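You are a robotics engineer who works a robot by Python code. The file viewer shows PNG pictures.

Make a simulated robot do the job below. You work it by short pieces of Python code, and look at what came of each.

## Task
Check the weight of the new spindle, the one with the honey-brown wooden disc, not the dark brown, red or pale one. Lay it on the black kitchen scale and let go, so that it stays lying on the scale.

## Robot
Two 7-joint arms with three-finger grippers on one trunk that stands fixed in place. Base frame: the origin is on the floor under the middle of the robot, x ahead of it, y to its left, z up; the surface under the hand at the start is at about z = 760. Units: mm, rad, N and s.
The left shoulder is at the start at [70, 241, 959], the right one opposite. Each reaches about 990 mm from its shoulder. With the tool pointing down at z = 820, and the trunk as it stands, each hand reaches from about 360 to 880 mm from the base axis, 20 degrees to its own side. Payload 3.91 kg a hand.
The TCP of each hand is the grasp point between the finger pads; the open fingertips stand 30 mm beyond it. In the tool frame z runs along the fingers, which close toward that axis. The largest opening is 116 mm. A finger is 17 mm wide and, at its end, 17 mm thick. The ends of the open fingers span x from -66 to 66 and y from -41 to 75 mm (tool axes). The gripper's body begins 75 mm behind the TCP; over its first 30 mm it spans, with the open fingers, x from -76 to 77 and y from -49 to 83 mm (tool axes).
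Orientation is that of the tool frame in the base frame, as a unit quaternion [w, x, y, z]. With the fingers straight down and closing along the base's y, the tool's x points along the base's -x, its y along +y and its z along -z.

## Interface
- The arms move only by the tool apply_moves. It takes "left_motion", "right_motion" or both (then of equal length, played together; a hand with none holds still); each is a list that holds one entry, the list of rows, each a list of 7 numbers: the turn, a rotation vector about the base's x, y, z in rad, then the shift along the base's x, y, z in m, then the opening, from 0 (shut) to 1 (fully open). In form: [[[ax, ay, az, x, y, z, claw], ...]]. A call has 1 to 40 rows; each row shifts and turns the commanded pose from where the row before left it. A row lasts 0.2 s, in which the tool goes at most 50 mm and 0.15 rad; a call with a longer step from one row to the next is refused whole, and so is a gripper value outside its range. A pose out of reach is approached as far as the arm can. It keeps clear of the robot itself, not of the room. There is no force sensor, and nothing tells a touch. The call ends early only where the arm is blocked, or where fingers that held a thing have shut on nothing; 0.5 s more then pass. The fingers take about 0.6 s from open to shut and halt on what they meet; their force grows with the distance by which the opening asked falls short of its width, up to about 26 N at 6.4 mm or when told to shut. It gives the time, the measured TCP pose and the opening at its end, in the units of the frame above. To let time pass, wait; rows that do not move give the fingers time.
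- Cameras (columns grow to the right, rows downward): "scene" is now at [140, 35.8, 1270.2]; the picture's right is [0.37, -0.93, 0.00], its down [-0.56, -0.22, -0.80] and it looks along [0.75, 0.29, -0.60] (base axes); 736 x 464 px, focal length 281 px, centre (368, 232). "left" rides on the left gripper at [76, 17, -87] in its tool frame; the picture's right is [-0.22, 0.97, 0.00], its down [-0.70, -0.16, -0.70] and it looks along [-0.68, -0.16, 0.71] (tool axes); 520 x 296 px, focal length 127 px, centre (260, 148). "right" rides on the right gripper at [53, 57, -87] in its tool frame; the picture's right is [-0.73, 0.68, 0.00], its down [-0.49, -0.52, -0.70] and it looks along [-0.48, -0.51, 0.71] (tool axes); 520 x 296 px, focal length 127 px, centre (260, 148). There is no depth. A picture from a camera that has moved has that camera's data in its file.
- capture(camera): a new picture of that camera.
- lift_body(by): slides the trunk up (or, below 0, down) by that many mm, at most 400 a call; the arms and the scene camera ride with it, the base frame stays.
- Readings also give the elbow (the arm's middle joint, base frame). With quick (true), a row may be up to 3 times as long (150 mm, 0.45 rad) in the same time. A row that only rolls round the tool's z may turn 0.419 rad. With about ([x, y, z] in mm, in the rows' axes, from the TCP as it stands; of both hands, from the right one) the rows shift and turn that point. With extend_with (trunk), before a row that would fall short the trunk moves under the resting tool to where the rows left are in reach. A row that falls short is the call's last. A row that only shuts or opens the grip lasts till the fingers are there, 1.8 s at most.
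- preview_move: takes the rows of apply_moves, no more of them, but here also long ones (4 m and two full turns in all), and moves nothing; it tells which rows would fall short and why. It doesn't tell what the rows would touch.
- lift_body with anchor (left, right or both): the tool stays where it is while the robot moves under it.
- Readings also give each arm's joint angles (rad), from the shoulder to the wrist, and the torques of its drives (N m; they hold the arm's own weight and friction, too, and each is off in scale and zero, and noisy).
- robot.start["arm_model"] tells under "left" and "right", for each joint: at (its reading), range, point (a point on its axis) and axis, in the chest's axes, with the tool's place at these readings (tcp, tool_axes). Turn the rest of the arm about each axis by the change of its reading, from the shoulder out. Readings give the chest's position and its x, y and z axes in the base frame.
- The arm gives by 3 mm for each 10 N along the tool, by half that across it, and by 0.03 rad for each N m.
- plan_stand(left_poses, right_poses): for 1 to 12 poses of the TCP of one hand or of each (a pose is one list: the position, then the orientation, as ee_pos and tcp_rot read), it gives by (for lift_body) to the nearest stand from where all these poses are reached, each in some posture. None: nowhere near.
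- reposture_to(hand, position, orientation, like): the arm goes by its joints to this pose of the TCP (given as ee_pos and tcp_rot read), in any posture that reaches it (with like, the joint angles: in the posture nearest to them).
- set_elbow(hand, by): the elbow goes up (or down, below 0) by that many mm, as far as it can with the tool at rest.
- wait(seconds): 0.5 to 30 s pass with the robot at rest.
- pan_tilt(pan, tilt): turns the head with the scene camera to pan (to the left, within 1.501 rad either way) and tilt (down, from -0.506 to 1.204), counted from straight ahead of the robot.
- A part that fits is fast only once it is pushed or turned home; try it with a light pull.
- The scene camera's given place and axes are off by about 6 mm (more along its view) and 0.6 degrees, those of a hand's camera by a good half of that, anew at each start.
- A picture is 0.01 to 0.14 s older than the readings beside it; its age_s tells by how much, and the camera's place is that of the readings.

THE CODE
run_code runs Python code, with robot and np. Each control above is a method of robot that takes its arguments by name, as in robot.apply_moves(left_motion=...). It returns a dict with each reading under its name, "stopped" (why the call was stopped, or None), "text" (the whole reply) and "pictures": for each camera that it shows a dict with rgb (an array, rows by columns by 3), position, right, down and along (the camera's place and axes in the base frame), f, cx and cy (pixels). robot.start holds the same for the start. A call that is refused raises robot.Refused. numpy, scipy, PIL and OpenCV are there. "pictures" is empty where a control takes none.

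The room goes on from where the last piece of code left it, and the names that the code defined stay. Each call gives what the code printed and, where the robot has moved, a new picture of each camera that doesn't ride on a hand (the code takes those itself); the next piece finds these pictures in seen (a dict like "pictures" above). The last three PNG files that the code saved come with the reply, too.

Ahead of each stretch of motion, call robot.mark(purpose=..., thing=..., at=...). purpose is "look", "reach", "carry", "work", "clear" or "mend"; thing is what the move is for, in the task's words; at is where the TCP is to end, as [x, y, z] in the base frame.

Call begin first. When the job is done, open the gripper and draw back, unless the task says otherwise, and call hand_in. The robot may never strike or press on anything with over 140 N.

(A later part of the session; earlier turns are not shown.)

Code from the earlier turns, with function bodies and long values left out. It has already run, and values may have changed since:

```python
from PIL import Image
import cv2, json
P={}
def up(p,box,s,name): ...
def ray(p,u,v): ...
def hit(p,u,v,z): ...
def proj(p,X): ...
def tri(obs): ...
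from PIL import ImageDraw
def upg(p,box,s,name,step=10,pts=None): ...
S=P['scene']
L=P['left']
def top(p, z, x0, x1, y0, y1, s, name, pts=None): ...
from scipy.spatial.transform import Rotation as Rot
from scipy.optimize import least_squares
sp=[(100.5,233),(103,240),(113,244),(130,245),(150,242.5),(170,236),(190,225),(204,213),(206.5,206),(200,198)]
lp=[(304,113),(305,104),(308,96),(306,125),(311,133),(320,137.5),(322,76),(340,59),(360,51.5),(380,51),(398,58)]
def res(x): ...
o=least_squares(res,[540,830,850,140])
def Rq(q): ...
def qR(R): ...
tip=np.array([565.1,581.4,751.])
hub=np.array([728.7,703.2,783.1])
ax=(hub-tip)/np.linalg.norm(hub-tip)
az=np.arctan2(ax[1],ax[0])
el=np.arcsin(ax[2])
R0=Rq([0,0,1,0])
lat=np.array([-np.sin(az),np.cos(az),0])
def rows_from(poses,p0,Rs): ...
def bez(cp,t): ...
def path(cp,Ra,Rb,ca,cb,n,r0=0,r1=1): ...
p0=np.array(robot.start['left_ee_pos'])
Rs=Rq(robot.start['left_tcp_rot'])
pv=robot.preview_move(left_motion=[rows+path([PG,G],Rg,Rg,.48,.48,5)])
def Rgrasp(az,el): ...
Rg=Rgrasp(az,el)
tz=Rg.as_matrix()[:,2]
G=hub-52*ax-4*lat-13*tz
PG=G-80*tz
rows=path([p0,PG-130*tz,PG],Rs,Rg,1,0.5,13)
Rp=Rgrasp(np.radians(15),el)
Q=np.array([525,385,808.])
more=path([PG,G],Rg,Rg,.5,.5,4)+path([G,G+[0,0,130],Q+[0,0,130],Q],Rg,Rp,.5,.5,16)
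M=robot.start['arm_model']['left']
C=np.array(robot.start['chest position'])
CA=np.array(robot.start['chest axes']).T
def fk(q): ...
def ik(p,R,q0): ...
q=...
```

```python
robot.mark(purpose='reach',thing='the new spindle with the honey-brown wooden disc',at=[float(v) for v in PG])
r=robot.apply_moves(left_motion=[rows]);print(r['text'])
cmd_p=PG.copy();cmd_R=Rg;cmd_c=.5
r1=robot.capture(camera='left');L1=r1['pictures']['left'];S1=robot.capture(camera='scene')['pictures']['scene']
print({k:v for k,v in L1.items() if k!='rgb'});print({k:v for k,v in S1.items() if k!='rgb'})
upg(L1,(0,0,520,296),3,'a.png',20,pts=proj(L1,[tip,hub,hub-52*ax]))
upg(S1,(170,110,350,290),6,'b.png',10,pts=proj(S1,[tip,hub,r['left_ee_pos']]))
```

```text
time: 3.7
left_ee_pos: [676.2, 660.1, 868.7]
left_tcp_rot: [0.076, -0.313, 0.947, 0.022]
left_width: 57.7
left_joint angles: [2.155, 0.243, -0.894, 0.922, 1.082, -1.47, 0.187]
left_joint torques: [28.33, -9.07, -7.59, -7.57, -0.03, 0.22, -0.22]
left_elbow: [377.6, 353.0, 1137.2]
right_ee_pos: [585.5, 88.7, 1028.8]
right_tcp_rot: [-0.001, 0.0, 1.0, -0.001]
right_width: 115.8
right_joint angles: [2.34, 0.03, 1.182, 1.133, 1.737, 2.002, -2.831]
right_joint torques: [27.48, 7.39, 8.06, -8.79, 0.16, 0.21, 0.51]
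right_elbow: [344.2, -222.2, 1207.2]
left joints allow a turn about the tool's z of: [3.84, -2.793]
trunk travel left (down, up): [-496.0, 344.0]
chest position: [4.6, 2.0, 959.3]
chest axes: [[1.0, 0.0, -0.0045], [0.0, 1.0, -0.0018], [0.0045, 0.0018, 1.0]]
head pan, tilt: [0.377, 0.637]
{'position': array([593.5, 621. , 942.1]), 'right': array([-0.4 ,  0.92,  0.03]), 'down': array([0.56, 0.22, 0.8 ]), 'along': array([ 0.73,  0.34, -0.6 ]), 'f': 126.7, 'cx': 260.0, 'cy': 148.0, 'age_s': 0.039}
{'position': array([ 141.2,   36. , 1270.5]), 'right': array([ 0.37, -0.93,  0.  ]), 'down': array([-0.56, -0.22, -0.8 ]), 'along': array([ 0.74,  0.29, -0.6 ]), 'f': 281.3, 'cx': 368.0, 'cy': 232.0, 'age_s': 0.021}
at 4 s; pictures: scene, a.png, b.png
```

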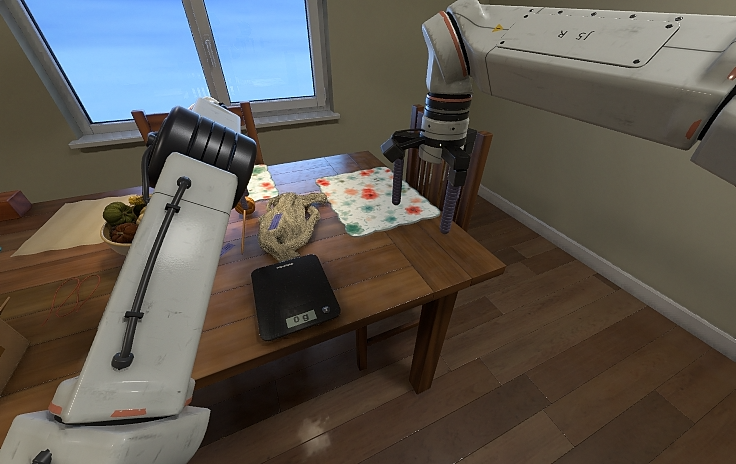

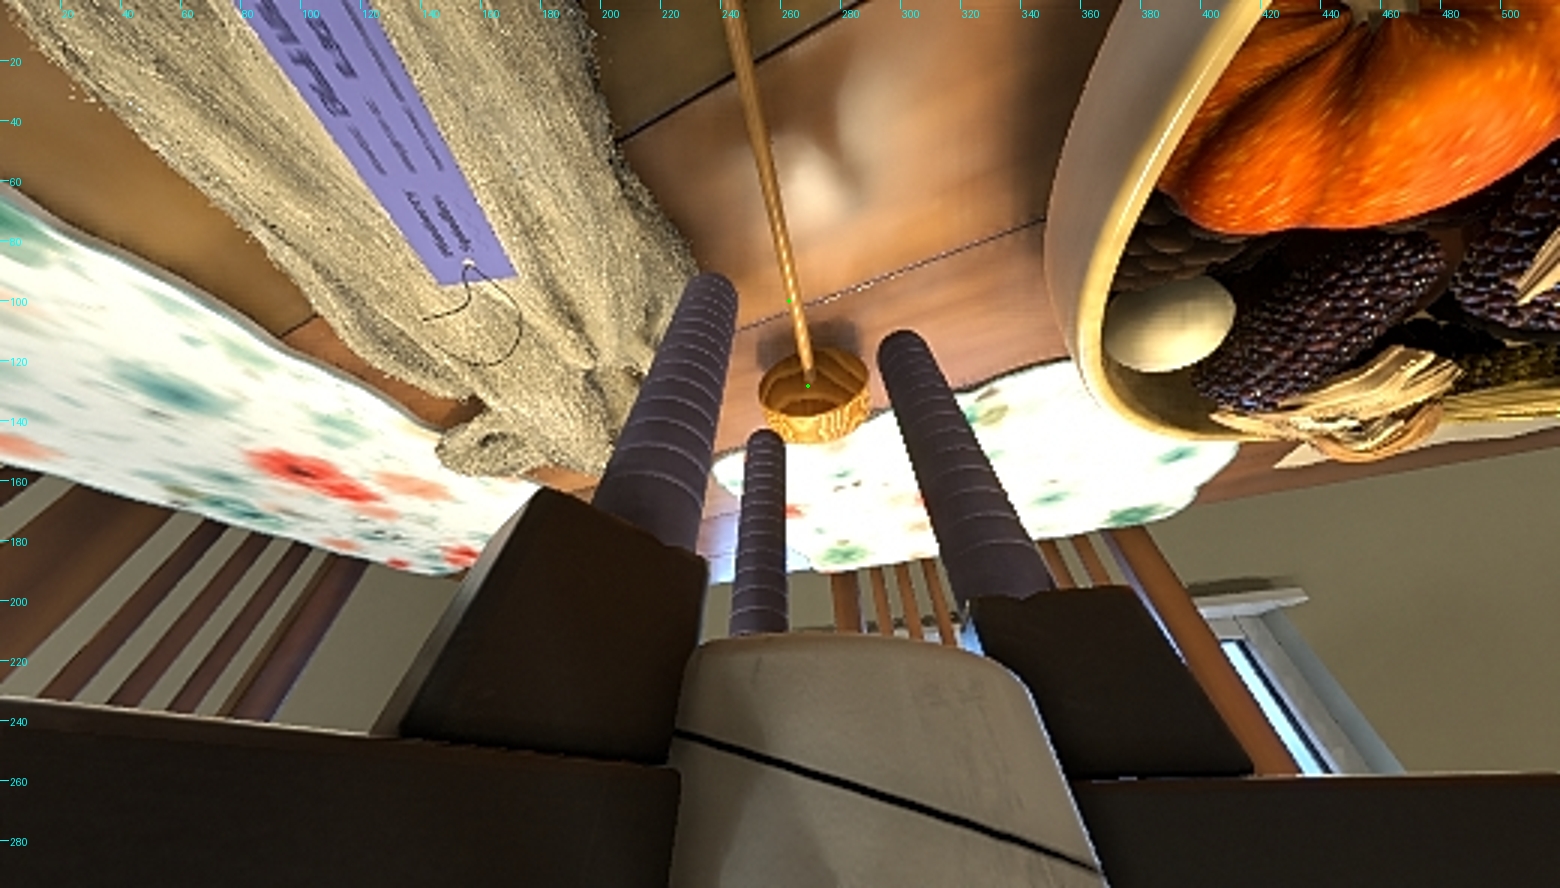

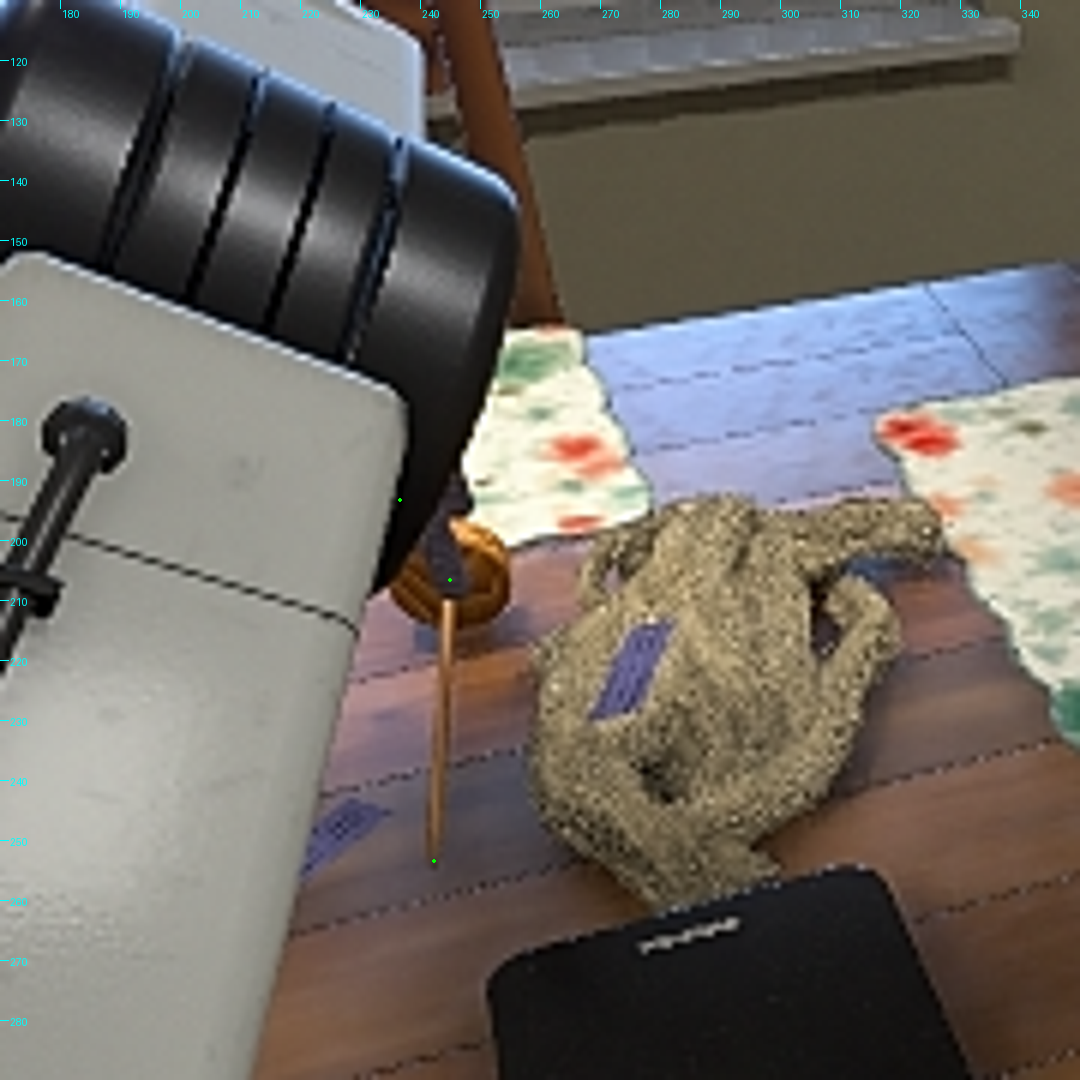

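```python
upg(L1,(220,80,320,160),13,'a.png',10)
upg(L1,(180,0,380,130),7,'b.png',10)
top(L1,750,550,900,500,850,2,'t1.png');top(L,750,550,900,500,850,2,'t2.png')
im=Image.new('RGB',(1400,700));im.paste(Image.open('t1.png'),(0,0));im.paste(Image.open('t2.png'),(700,0));im.save('c.png')
import os;os.remove('t1.png');os.remove('t2.png')
print(tri([(L1,146.5,94.7),(L,265.3,155.8)]),tri([(L1,172.5,91.8),(L,270,152.3)]))
print(tri([(S,282.8,212.8),(L,265.3,155.8)]),tri([(S,275.5,214.3),(L,270,152.3)]))
```

```text
(array([705.97, 545.35, 817.4 ]), [array([-1.17,  1.56]), array([ 0.07, -0.46])]) (array([695.52, 567.88, 812.3 ]), [array([-1.17,  0.88]), array([ 0.14, -0.33])])
(array([718.32, 542.71, 805.78]), [array([ 0.23, -0.66]), array([-0.05, -0.49])]) (array([710.09, 565.42, 798.67]), [array([ 0.12, -0.33]), array([-0.03, -0.25])])
at 4 s; pictures: a.png, b.png, c.png
```

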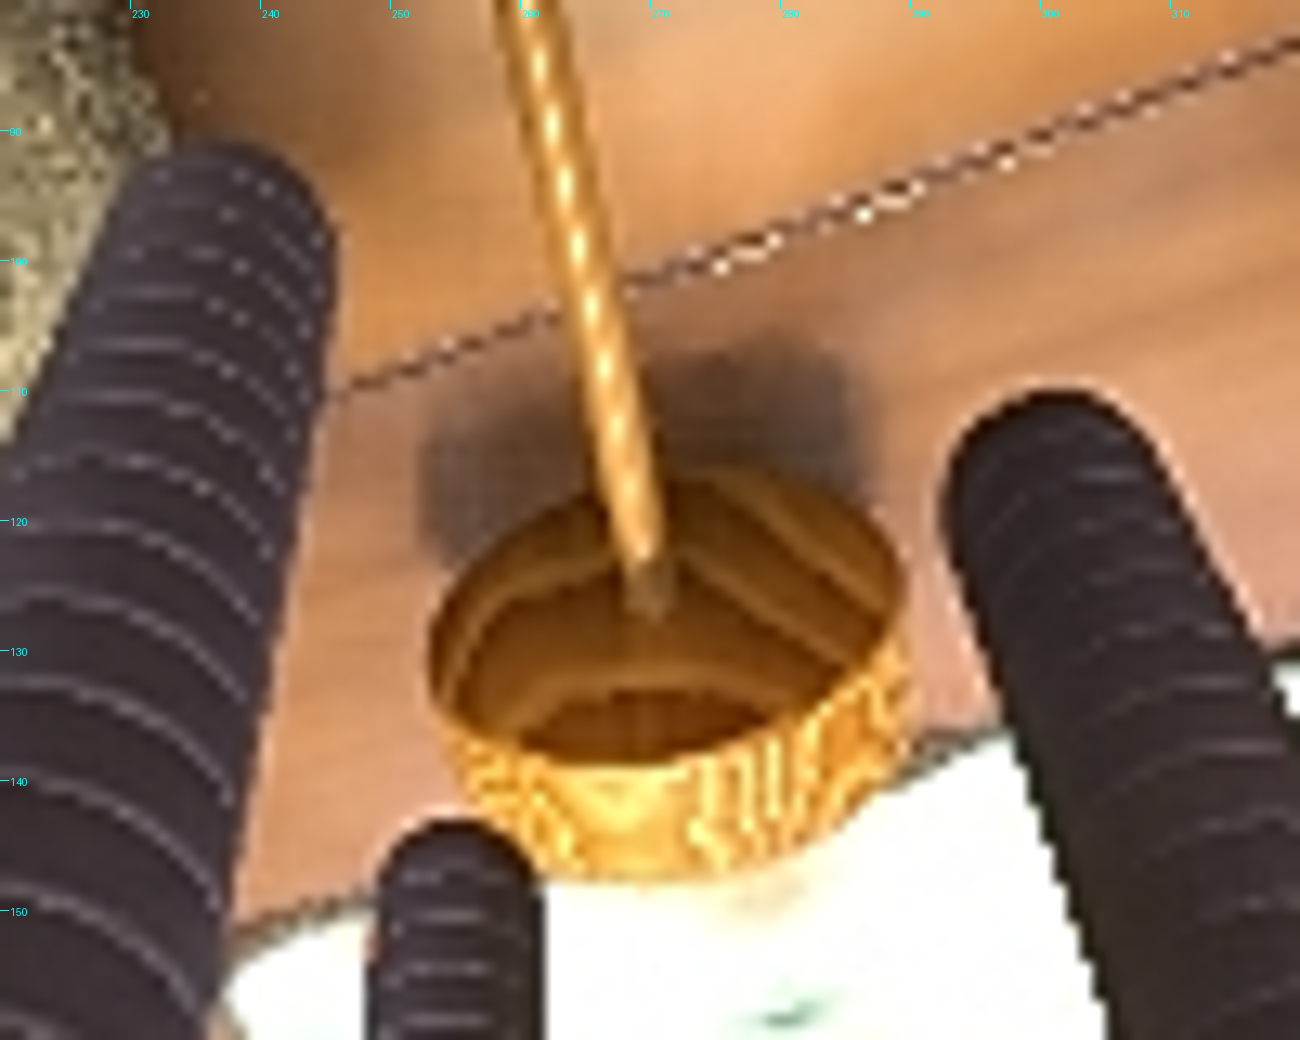

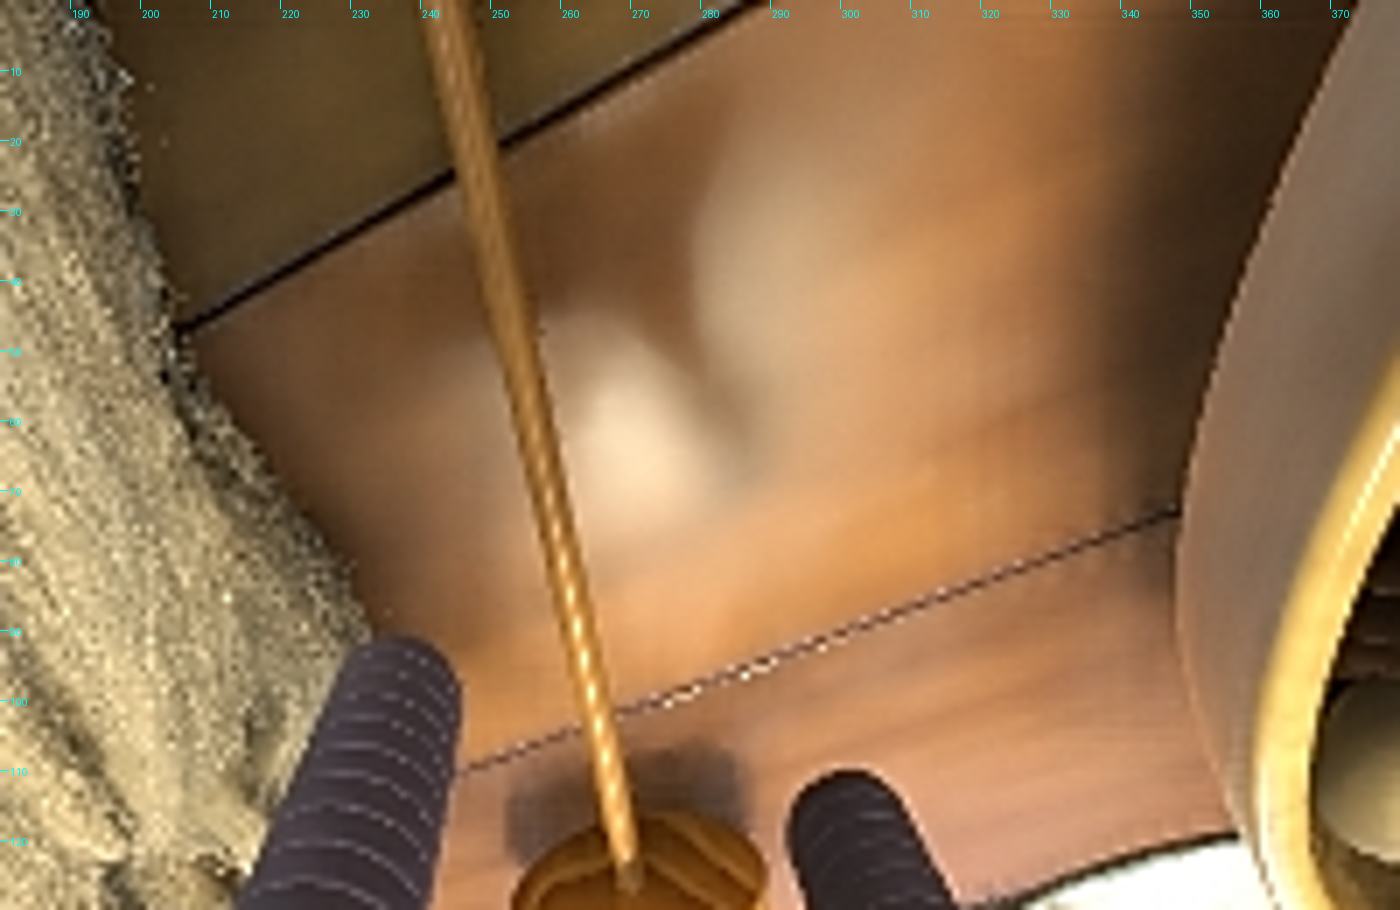

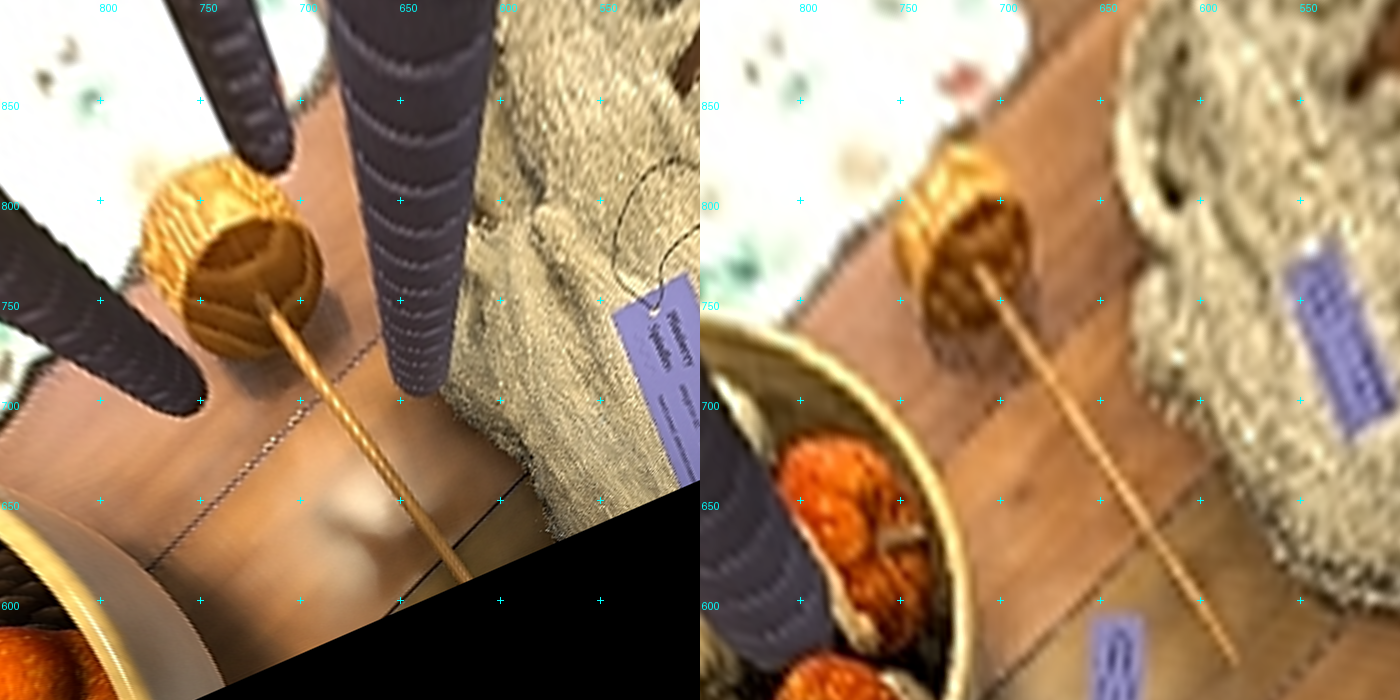

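```python
from scipy.ndimage import map_coordinates, gaussian_filter
def gray(p): return p['rgb'].astype(float)@[.3,.59,.11]
def samp(g,uv): return map_coordinates(g,[uv[...,1]-.5,uv[...,0]-.5],order=1,mode='nearest')
def plank_pts(p,zt,th,d0,sp,ks,trange=(-500,500),w=3.0):
    g=gray(p);n=np.array([np.cos(th),np.sin(th),0]);t=np.array([-n[1],n[0],0]);H,W=g.shape;out=[]
    rgb=p['rgb'].astype(float)
    for k in ks:
        last=None
        for s in np.arange(*trange,4.):
            X=n*(d0+sp*k)+t*s+[0,0,zt]
            if (X-p['position'])@p['along']<40: continue
            a=proj(p,X);b=proj(p,X+t);e=(b-a)/np.linalg.norm(b-a);m=np.array([-e[1],e[0]])
            if not(5<a[0]<W-5 and 5<a[1]<H-5): continue
            if last is not None and np.linalg.norm(a-last)<6: continue
            last=a
            c=rgb[int(a[1])-3:int(a[1])+4,int(a[0])-3:int(a[0])+4].reshape(-1,3)
            if np.mean(c[:,0]>c[:,1]*1.15)<.9: continue
            offs=np.arange(-w-2,w+2.01,.1)
            pr=samp(g,a+offs[:,None,None]*m+np.arange(-4,4.1,.5)[None,:,None]*e).mean(1)
            sc=np.minimum(pr[:-40],pr[40:])-pr[20:-20];sc2=(pr[:-40]+pr[40:])/2-pr[20:-20];i=sc2.argmax()
            if sc[i]>5 and 0<i<len(sc)-1: out.append((k,*(a+offs[20+i]*m)))
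    return np.array(out)
for q in [(205,47),(288,.5),(245.5,110.2),(348,73)]: print(hit(L1,*q,750))
th=np.radians(45.5)
PL={}
for n,p in dict(S=S,L=L,L1=L1,R=P['right']).items():
    PL[n]=plank_pts(p,750,th,485,100,range(1,7),(-600,700))
    print(n,len(PL[n]))
    for k in range(1,7):
        a=PL[n][PL[n][:,0]==k]
        if len(a)>2:
            X=np.array([hit(p,u,v,750) for _,u,v in a]);dd=X[:,:2]@[np.cos(th),np.sin(th)];tt=X[:,:2]@[-np.sin(th),np.cos(th)]
            print('  ',k,len(a),np.median(dd).round(1),np.polyfit(tt,dd,1)*[1000,1],dd.std().round(1))
upg(S,(0,120,520,464),3,'a.png',20,pts=PL['S'][:,1:]);upg(L,(0,0,520,296),3,'b.png',20,pts=PL['L'][:,1:])
```

```text
[663.31 585.35 750.  ]
[591.82 657.31 750.  ]
[731.66 659.58 750.  ]
[614.8  775.64 750.  ]
S 149
   1 34 582.2 [  7.82 581.16] 2.0
   2 30 684.7 [  6.83 683.22] 1.2
   3 34 787.2 [  7.5  785.83] 1.7
   4 25 886.0 [  2.03 884.2 ] 4.0
   5 16 985.5 [ 11.08 984.88] 7.2
   6 10 1094.6 [  -9.76 1095.14] 9.2
L 87
   1 15 582.6 [  3.42 582.38] 0.8
   2 20 685.9 [  4.94 685.45] 2.0
   3 18 788.6 [  1.81 788.35] 0.5
   4 13 890.1 [  3.6  889.07] 0.6
   5 16 988.9 [  3.02 986.47] 3.8
   6 5 1096.6 [  -2.87 1096.49] 0.9
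L1 36
   4 13 883.2 [  2.23 883.29] 0.2
   5 14 984.1 [  3.61 983.97] 0.3
   6 9 1089.8 [ -23.72 1095.91] 2.8
R 15
   2 7 679.2 [ 32.17 689.98] 1.4
   3 3 784.3 [  1.9 784.9] 0.1
   4 3 886.0 [-18.4  880.82] 0.1
at 4 s; pictures: a.png, b.png
```

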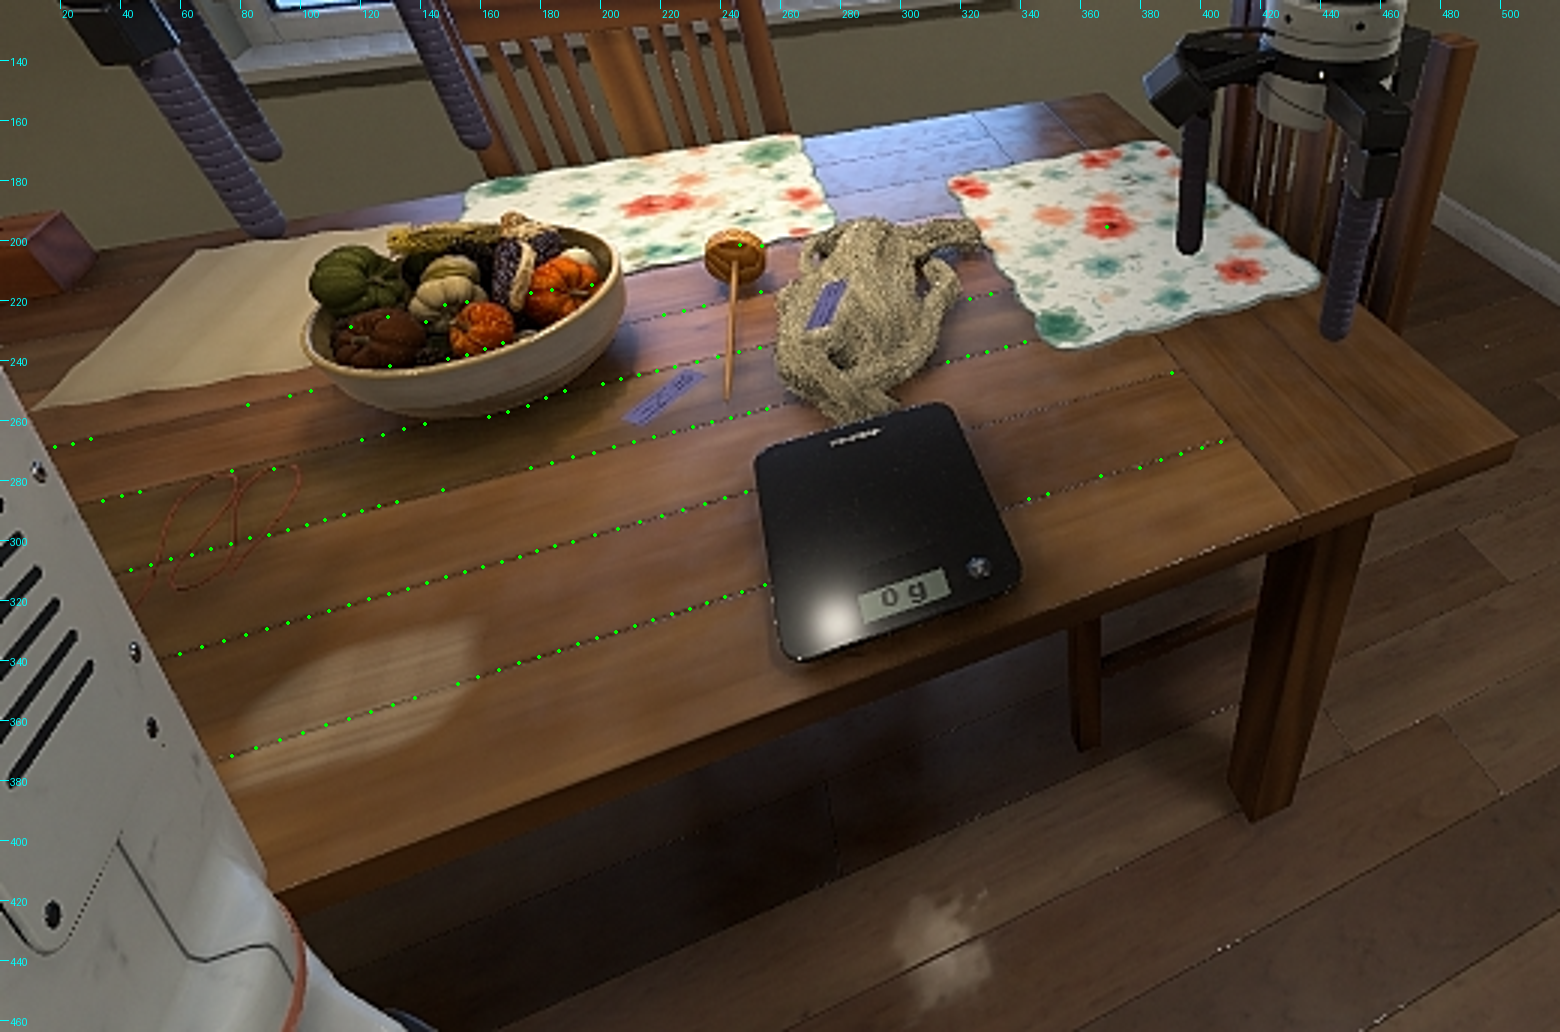

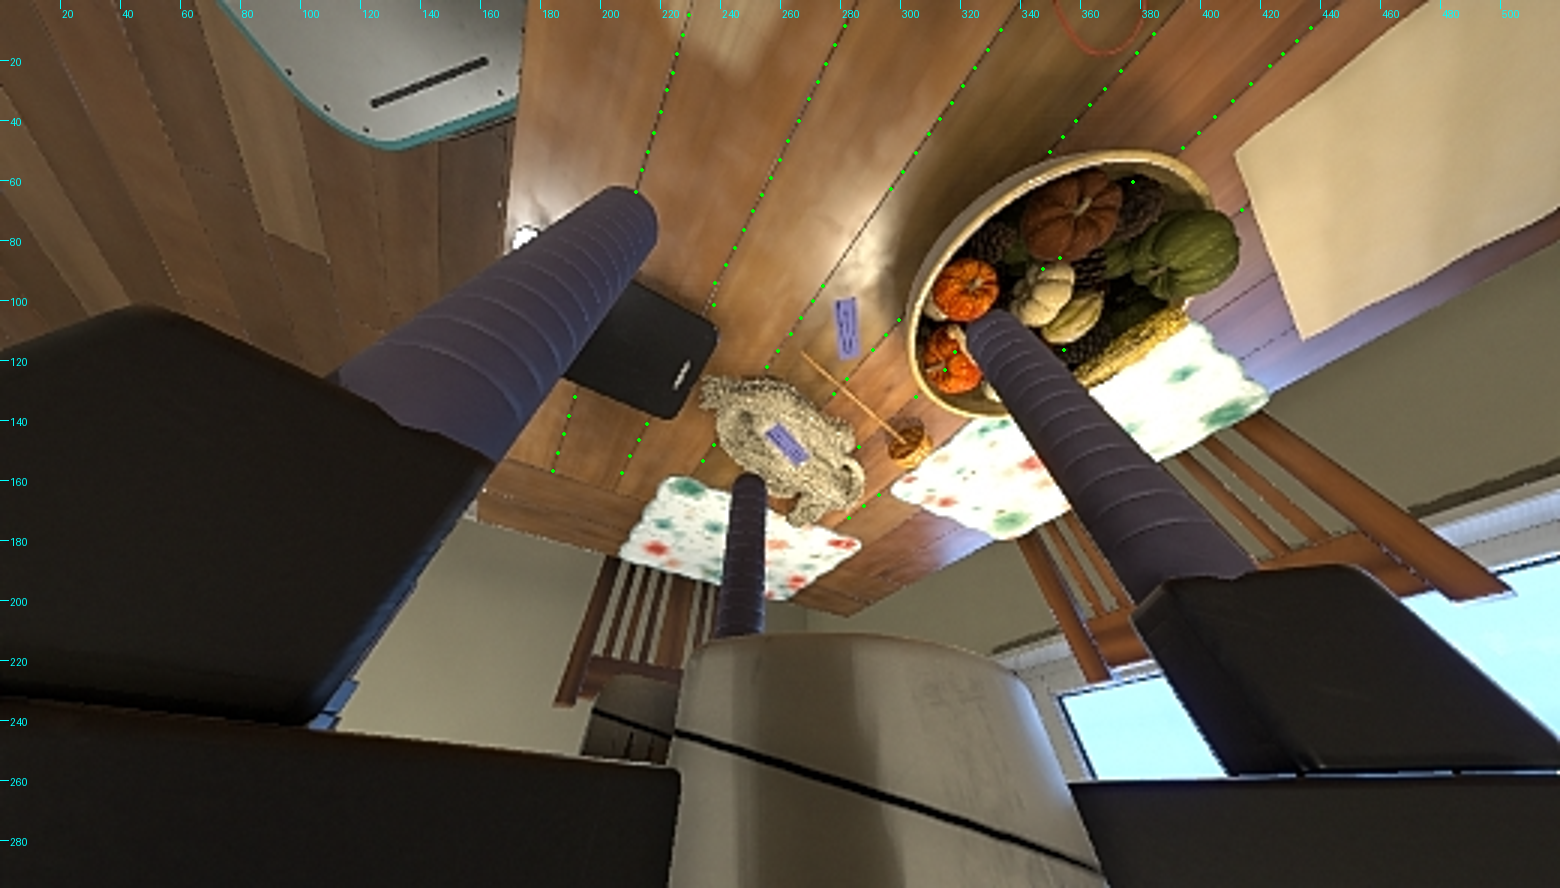

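```python
def adj(p,e):
    A=np.stack([p['right'],p['down'],p['along']],1);B=A@Rot.from_rotvec(e[3:]).as_matrix()
    q=dict(p);q['position']=p['position']+A@e[:3];q['right'],q['down'],q['along']=B.T;return q
tool={'L':(p0,Rs,115.8),'L1':(np.array(r['left_ee_pos']),Rq(r['left_tcp_rot']),57.7)}
fing=[('L1',-30,[(237.7,90.9),(246,98.8),(228.5,96.5),(220.8,113.8),(237.7,151.5)]),('L1',90,[(301.5,109.8),(292.2,118.8),(303.5,159.6),(316.9,130.4)]),('L1',210,[(255,142.9),(248.3,156.9),(261.9,156.9)]),
('L',-30,[(205.5,62),(219.5,76),(161,89.8),(187.5,125)]),('L',210,[(249.7,157.7)])]
def fres(p,n,ph,uvs,rad):
    tp,tR,w=tool[n];rr=w/2+8.5;c=np.array([rr*np.cos(np.radians(ph)),rr*np.sin(np.radians(ph)),0]);seg=tp+tR.apply(c+np.linspace(-70,30-rad,400)[:,None]*[0,0,1]);out=[]
    for uv in uvs:
        o,d=ray(p,*uv);D=np.linalg.norm(np.cross(seg-o,d),axis=1);out.append(D.min()-rad)
    return out
rim={'L1':[(253,130),(255,124.3),(262,118.9),(275,115.7),(285,118),(289.7,124.3),(287,131),(280,136),(268,139),(258,137.2)],
     'S':[(235,206),(237.5,211.3),(241,213.7),(248,214.7),(253,211.7),(255.2,206.7),(244.5,200)],
     'L':[(296,149.8),(299.5,153),(304.7,150),(307.8,145),(305,141.8)]}
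shaft={'L1':[(243.7,0.3),(248,22.6),(254,50),(260.6,80),(265.8,103),(269.3,122)],'S':[(245,208),(243.8,228),(242.6,248)],'L':[(270,119.7),(285,132.9),(300,146.2)]}
ptsT=[[('S',235.5,245.2),('L',280.2,120.3)],[('S',228.5,242.7),('L',286.7,119.0)],[('S',214,262),('L',278,100)]]
ptsF=[[('L1',146.5,94.7),('L',265.3,155.8),('S',282.8,212.8)],[('L1',172.5,91.8),('L',270,152.3),('S',275.5,214.3)],[('S',285.0,265.7),('L',227.3,125.0)]]
def cams(x): return dict(S=adj(S,x[:6]),L=adj(L,x[6:12]),L1=adj(L1,x[6:12]),R=adj(P['right'],x[12:18]))
def resid(x,useF=True,parts=False):
    c=cams(x);zt,th,d0,sp=x[18:22];T=x[22:25];H=x[25:28];Rd=x[28];o={}
    o['prior']=np.r_[x[:3]/5,x[3:6]/.008,x[6:9]/2.5,x[9:12]/.005,x[12:15]/2.5,x[15:18]/.005]
    n=np.array([np.cos(th),np.sin(th),0]);t=np.array([-n[1],n[0],0]);e=[]
    for k,p in c.items():
        a=PL[k];X=n*(d0+sp*a[:,:1])+[0,0,zt];N=np.cross(X-p['position'],t)
        d=p['along']*p['f']+np.outer(a[:,1]-p['cx'],p['right'])+np.outer(a[:,2]-p['cy'],p['down'])
        e+=list((N*d).sum(1)/np.hypot(N@p['right'],N@p['down'])/.5)
    o['pl']=np.array(e)
    a=(H-T)/np.linalg.norm(H-T);u=np.cross(a,[0,0,1]);u/=np.linalg.norm(u);v=np.cross(u,a);ph=np.linspace(0,2*np.pi,361)
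    circ=H+Rd*(np.outer(np.cos(ph),u)+np.outer(np.sin(ph),v));e=[]
    for k,qs in rim.items():
        pc=proj(c[k],circ)
        for q in qs:
            i=np.linalg.norm(pc[:-1]-q,axis=1).argmin();tt=pc[i+1]-pc[i];w=q-pc[i];e.append((tt[0]*w[1]-tt[1]*w[0])/np.linalg.norm(tt)/.4)
    o['rim']=np.array(e);e=[]
    for k,qs in shaft.items():
        A,B=proj(c[k],[T+60*a,H]);tt=B-A
        for q in qs: w=q-A;e.append((tt[0]*w[1]-tt[1]*w[0])/np.linalg.norm(tt)/.3)
    o['shaft']=np.array(e)
    o['tip']=np.r_[proj(c['S'],T)-[242.2,254.2],proj(c['L'],T)-[266.9,117]]/.5
    o['rest']=np.array([(T[2]-zt-1.5)/1,(H[2]-Rd*v[2]-zt)/1])
    e=[]
    for ob in ptsT:
        X,rr=tri([(c[k],u_,v_) for k,u_,v_ in ob]);X[2]=zt+.5;e+=[(proj(c[k],X)-[u_,v_])/.6 for k,u_,v_ in ob]
    for ob in ptsF:
        X,rr=tri([(c[k],u_,v_) for k,u_,v_ in ob]);e+=[(proj(c[k],X)-[u_,v_])/(3 if k=='L1' else .7) for k,u_,v_ in ob]
    o['pts']=np.ravel(e)
    if useF: o['f']=np.concatenate([fres(c[k],k,ph_,uv,8.5) for k,ph_,uv in fing])/.6
    return o if parts else np.concatenate(list(o.values()))
x0=np.r_[np.zeros(18),752,th,482,101,tip,hub,30]
for uf in (False,True):
    o=least_squares(resid,x0,args=(uf,),loss='cauchy',f_scale=2,x_scale='jac');x=o.x
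    sd=np.sqrt(np.diag(np.linalg.inv(o.jac.T@o.jac)))
    print((x[:18].reshape(3,6)*[1,1,1,57.3,57.3,57.3]),x[18:],sd[18:],np.linalg.norm(x[25:28]-x[22:25]))
for k,v in resid(x,True,True).items():
    if k!='pl':print(k,v)
```

```text
[[ 5.62  2.44  1.01  0.13 -0.08  0.02]
 [-7.54  2.72  1.44  0.4   0.03  0.15]
 [-1.12 -0.76  0.84 -1.97  0.04 -0.19]] [751.19   0.79 476.12 101.44 562.68 573.71 752.84 727.55 696.85 783.
  31.67] [2.82 0.   1.92 0.34 2.3  2.35 2.95 2.25 1.98 2.91 0.36] 207.97661707792452
[[ 1.35  0.86  1.16  0.09 -0.1   0.15]
 [-4.11  4.81 -1.79  0.59 -0.2   0.16]
 [-1.39 -0.15  0.21 -1.67  0.14 -0.09]] [755.36   0.78 477.05 100.98 559.97 575.89 757.04 724.18 697.96 787.04
  31.56] [1.69 0.   1.1  0.26 1.59 1.15 1.88 1.19 0.76 1.82 0.36] 206.80146557008996
prior [ 0.27  0.17  0.23  0.21 -0.22  0.33 -1.64  1.93 -0.72  2.06 -0.7   0.54
 -0.55 -0.06  0.09 -5.83  0.5  -0.33]
rim [-0.84  0.3   0.62  0.63 -0.15  0.53  1.05  0.97  0.79  0.1  -1.3  -1.13
 -0.13  0.78 -1.2  -0.68 -1.54  0.67 -1.76 -2.05 -1.33 -0.4 ]
shaft [-0.79  0.81  0.44 -0.07 -0.92  0.98 -0.28 -0.08  0.12  0.01  0.35  0.94]
tip [-0.01 -0.61 -0.49 -0.43]
rest [0.18 0.45]
pts [ 0.18 -1.22  0.05 -0.21  0.37 -0.05 -0.06 -0.47 -0.53 -0.41  0.04  0.57
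  0.23 -0.27 -0.13 -0.14  0.23 -0.67  0.09 -0.12 -0.04  0.1   0.05 -0.07
  0.12 -0.19 -0.02 -0.15]
f [ 1.29  0.04  0.29  0.18 -0.43  1.92 -0.35  1.45 -0.02  2.2  -0.76 -0.53
 -3.63 -0.92 -3.2   1.78 -1.69]
at 4 s; pictures: none, as the robot has not moved
```

```python
PLall=dict(PL);PL['R']=PL['R'][:1]
cams0=cams
for off in (0,.5,-.5):
    def cams(x):
        c=cams0(x)
        for p in c.values(): p['cx']=p['cx']+off;p['cy']=p['cy']+off
        return c
    for uf in (False,True):
        o=least_squares(resid,x0,args=(uf,),loss='cauchy',f_scale=2,x_scale='jac');x=o.x
        print(off,uf,round(o.cost,1),(x[:12].reshape(2,6)*[1,1,1,57.3,57.3,57.3]).ravel(),x[18:])
        if off==0 and uf: xb=x.copy()
cams=cams0
print(resid(xb,True,True)['pl'][149:].round(1))
def fsil(p,tp,tR,w):
    out=[]
    for ph in(-30,90,210):
        rr=w/2+8.5;c=tp+tR.apply([rr*np.cos(np.radians(ph)),rr*np.sin(np.radians(ph)),21.5]);d=c-p['position'];d/=np.linalg.norm(d);z=tR.apply([0,0,1]);u=np.cross(d,z);u/=np.linalg.norm(u);v=np.cross(u,d)
        out+=[c+8.5*(np.cos(a)*u+np.sin(a)*v) for a in np.linspace(0,np.pi,9)]+[c+s*8.5*u-z*k for s in(-1,1) for k in range(5,60,5)]
    return proj(p,out)
upg(L1,(190,80,360,220),7,'a.png',10,pts=fsil(L1,*tool['L1']));upg(L,(110,50,430,220),4.5,'b.png',10,pts=fsil(L,*tool['L']))
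```

```text
0 False 158.7 [ 6.22  2.75  1.28  0.12 -0.1  -0.03 -7.66  2.02  2.17  0.38  0.06  0.1 ] [750.04   0.79 476.14 101.48 563.   573.63 751.69 727.9  697.02 781.85
  31.7 ]
0 True 175.0 [ 1.64  1.    1.    0.1  -0.11  0.13 -4.1   4.79 -1.77  0.6  -0.2   0.12] [755.13   0.79 476.88 101.02 560.02 575.8  756.8  724.31 698.02 786.82
  31.59]
0.5 False 157.5 [ 5.27  3.88  1.6  -0.01 -0.04  0.02 -5.95  1.48  1.29  0.27  0.14  0.07] [749.23   0.79 476.09 101.41 561.65 574.49 750.92 726.71 697.85 781.07
  31.83]
0.5 True 173.1 [ 2.51  1.77  1.19  0.02 -0.05  0.13 -4.04  4.88 -2.05  0.4  -0.01  0.1 ] [754.35   0.79 476.72 101.12 560.13 575.66 756.08 724.76 698.26 786.14
  31.74]
-0.5 False 160.8 [ 7.    1.7   1.2   0.24 -0.15 -0.06 -9.21  2.56  3.29  0.52 -0.01  0.13] [750.63   0.79 476.4  101.55 564.4  572.98 752.25 729.17 696.44 782.41
  31.59]
-0.5 True 178.2 [ 0.72  0.33  0.74  0.18 -0.15  0.15 -4.14  4.77 -1.56  0.8  -0.4   0.16] [755.88   0.78 476.97 100.94 559.84 575.94 757.5  723.87 697.8  787.47
  31.46]
[ 0.  -0.2 -0.1  0.  -0.  -1.2 -1.2 -1.3 -1.4 -1.  -1.1 -1.  -1.8 -1.9
 -2.  -0.2 -0.2 -0.1  0.3  4.6 -1.1 -0.1 -0.   0.1  0.3  0.6  0.7  0.9
  0.2  0.5  0.4  0.4 -0.1 -0.2 -0.   0.9  0.7  0.8  0.5  1.2  0.6  0.5
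  0.6  0.9  1.   0.9  1.2  1.4  1.5  1.2  1.2  1.1  1.   0.2  0.1  0.2
  0.1  0.1  1.   0.9  0.8  0.8  0.7  1.   1.2  0.9 -1.1 -0.4  0.3 -4.3
 -5.3 -2.6 -6.7 -0.6 -0.9 -1.2 -0.8 -1.1 -1.2 -1.  -1.1 -1.3  0.5  0.5
  0.8  1.2  1.2  1.3  0.3  0.5  0.5  0.4  0.2  0.2  0.4 -0.2  0.1  0.3
  0.1  0.1 -1.1 -0.9 -1.2 -1.5 -2.1 -1.7 -1.4 -1.4 -1.3 -1.1 -1.2 -1.4
 -1.4 -1.5  3.5  0.9  0.7  1.8 -1.8  0.9  1.6  2.6 -3.7  0.1]
at 4 s; pictures: a.png, b.png
```

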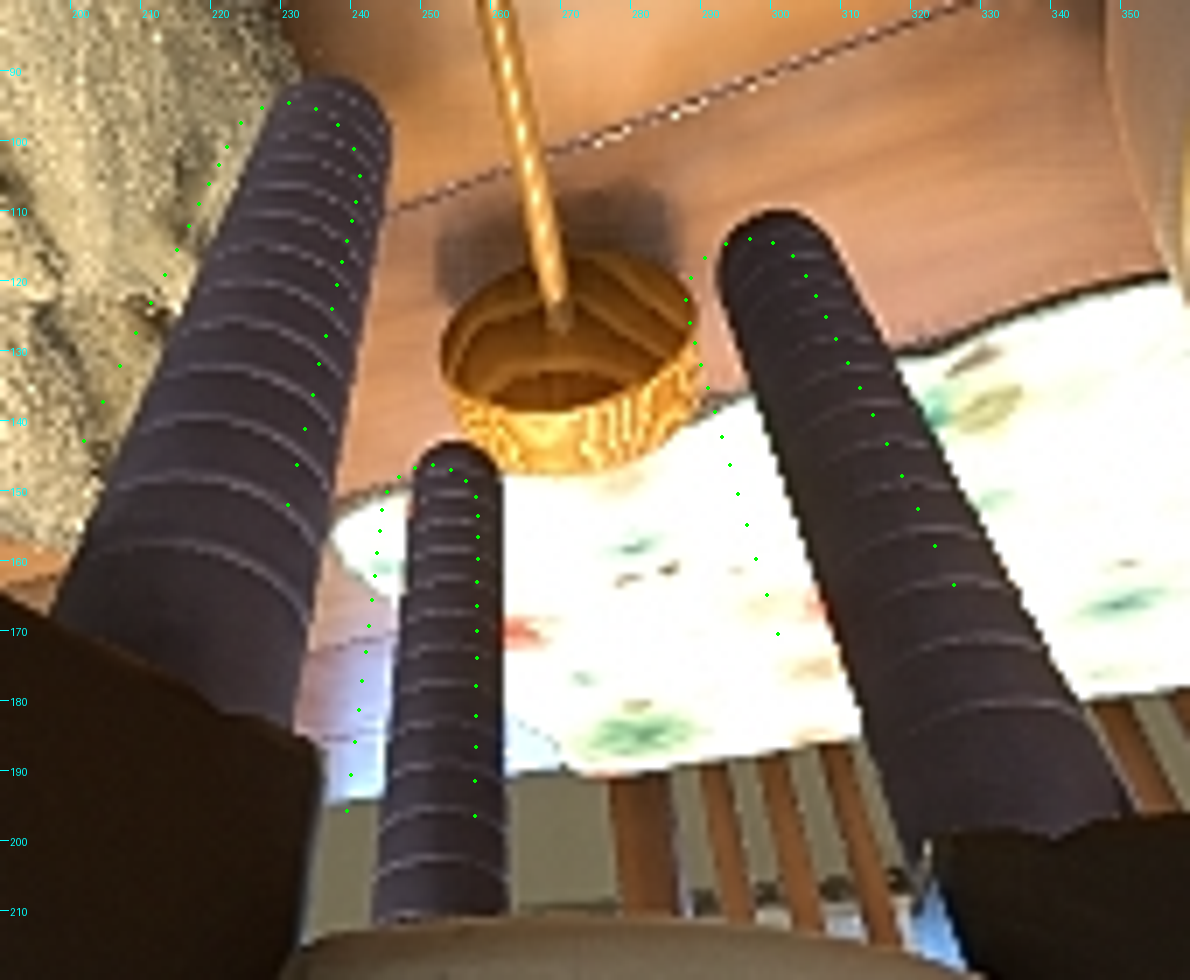

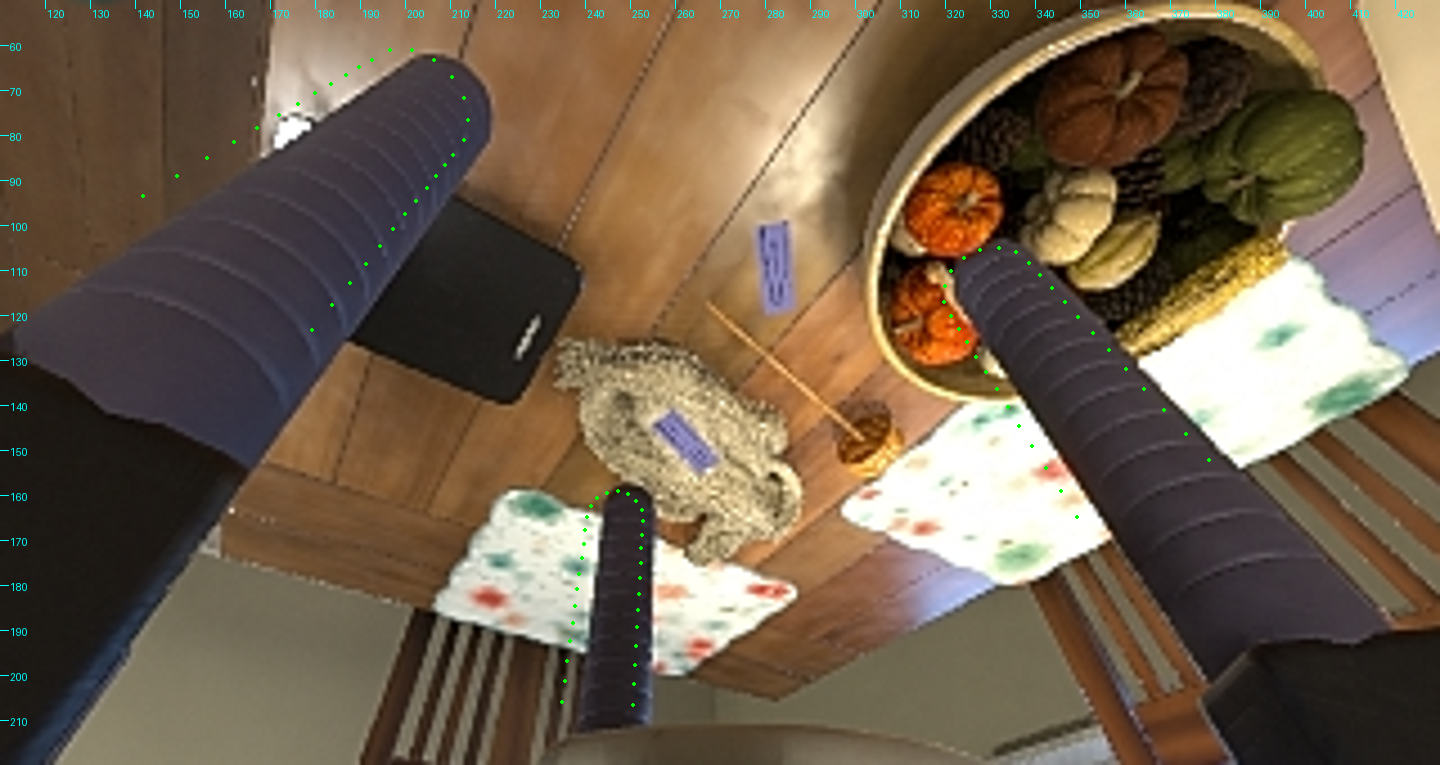

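```python
def fedges(p,n,ext=0):
    tp,tR,w=tool[n];out=[];rgb=p['rgb'].astype(float);g=np.log(rgb[...,0]+rgb[...,1]+150)
    for ph in(-30,90,210):
        rr=w/2+8.5;c=tp+tR.apply([rr*np.cos(np.radians(ph)),rr*np.sin(np.radians(ph)),21.5+ext]);d=c-p['position'];d/=np.linalg.norm(d);z=tR.apply([0,0,1]);u=np.cross(d,z);u/=np.linalg.norm(u);v=np.cross(u,d)
        cn=[(c,np.cos(a)*u+np.sin(a)*v) for a in np.linspace(0,np.pi,7)]+[(c-z*k,s*u) for s in(-1,1) for k in range(10,55,10)];uv=[]
        for cc,nn in cn:
            a=proj(p,cc+8.5*nn);m=a-proj(p,cc)
            if cc is not c:
                e=proj(p,cc+8.5*nn+z)-a;e/=np.linalg.norm(e);m=m-e*(m@e)
            m/=np.linalg.norm(m);offs=np.arange(-3.5,3.51,.1);pr=samp(g,a+offs[:,None]*m);sc=pr[14:]-pr[:-14];i=sc.argmax()
            if sc[i]>.15 and 0<i<len(sc)-1: uv.append(tuple(a+offs[i+7]*m))
        out.append((n,ph,uv))
    return out
c=cams(xb);fing2=fedges(c['L'],'L',-1)+fedges(c['L1'],'L1',2)
def fres2(p,n,ph,uvs,rad,ext,dr,tap):
    tp,tR,w=tool[n];zz=np.linspace(-70,30+ext-rad,300);rr=w/2+rad+dr+tap*(zz[-1]-zz);seg=tp+tR.apply(np.stack([rr*np.cos(np.radians(ph)),rr*np.sin(np.radians(ph)),zz],1));out=[]
    for uv in uvs:
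        o,d=ray(p,*uv);D=np.linalg.norm(np.cross(seg-o,d),axis=1);out.append(D.min()-rad)
    return out
def plres(c,zt,th,ds,PL):
    n=np.array([np.cos(th),np.sin(th),0]);t=np.array([-n[1],n[0],0]);e=[]
    for k,p in c.items():
        a=PL[k];X=n*ds[a[:,0].astype(int)-1][:,None]+[0,0,zt];N=np.cross(X-p['position'],t)
        d=p['along']*p['f']+np.outer(a[:,1]-p['cx'],p['right'])+np.outer(a[:,2]-p['cy'],p['down'])
        e+=list((N*d).sum(1)/np.hypot(N@p['right'],N@p['down'])/.5)
    return np.array(e)
def resid2(x,parts=False):
    o=resid(x[:29],False,True);c=cams(x)
    o['pl']=plres(c,x[18],x[19],x[20]+x[21]*np.arange(1,7)+x[29:35],PL);o['p2']=np.r_[x[29:35]/2,(x[35]-8.5)/.3,x[36]/5,x[37]/1,x[38:40]/.05]
    o['f']=np.concatenate([fres2(c[k],k,ph,uv,x[35],x[36]*(k=='L1'),x[37]*(k=='L1'),x[38+(k=='L1')]) for k,ph,uv in fing2])/.5
    return o if parts else np.concatenate(list(o.values()))
o=least_squares(resid2,np.r_[xb,np.zeros(6),8.5,0,0,0,0],loss='cauchy',f_scale=2,x_scale='jac');x=o.x;sd=np.sqrt(np.diag(np.linalg.inv(o.jac.T@o.jac)))
print((x[:12].reshape(2,6)*[1,1,1,57.3,57.3,57.3]),x[18:],sd[18:]);print(resid2(x,True)['f'].round(1))
upg(L1,(190,80,360,220),7,'a.png',10,pts=[q for k,_,uv in fing2 if k=='L1' for q in uv]);upg(L,(110,50,430,220),4.5,'b.png',10,pts=[q for k,_,uv in fing2 if k=='L' for q in uv])
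```

```text
[[ 2.78 -5.96 -2.87 -0.21 -0.15 -0.01]
 [-3.96  2.51 -2.08  0.3  -0.21  0.08]] [757.56   0.79 478.2  100.38 559.21 575.86 759.2  721.21 696.37 789.04
  31.02  -0.91   0.28   1.64   0.33  -2.1    0.52   8.44   5.16   1.28
   0.03  -0.  ] [1.3  0.   2.25 0.61 1.49 1.07 1.52 1.16 0.75 1.46 0.33 1.57 1.19 0.97
 1.02 1.27 1.64 0.09 0.64 0.24 0.02 0.01]
[-0.2 -1.8 -2.1 -2.2 -0.9  0.8  0.6  1.5  2.3  1.   1.1  2.5  2.9  0.4
 -1.2 -1.  -0.5  0.2  1.   1.3  0.   0.5 -0.4 -0.5 -0.8  4.3 -2.1 -2.3
 -1.5 -0.8 -2.1  0.6  0.1 -0.  -0.3 -0.3 -0.4 -0.  -0.7  0.2  0.3  0.6
  0.4  0.7  0.3  0.6  0.8  0.5  0.5 -0.1 -0.8 -0.2 -0.3 -0.5 -0.4 -0.1
 -0.4 -0.3  0.9  0.6  0.2  0.6 -0.2  0.6  0.1  0.4  0.8 -0.3 -0.9 -0.7
  0.3 -0.9 -0.2 -0.2  0.   1.1  0.2  0.7 -0.2  0.1]
at 4 s; pictures: a.png, b.png
```

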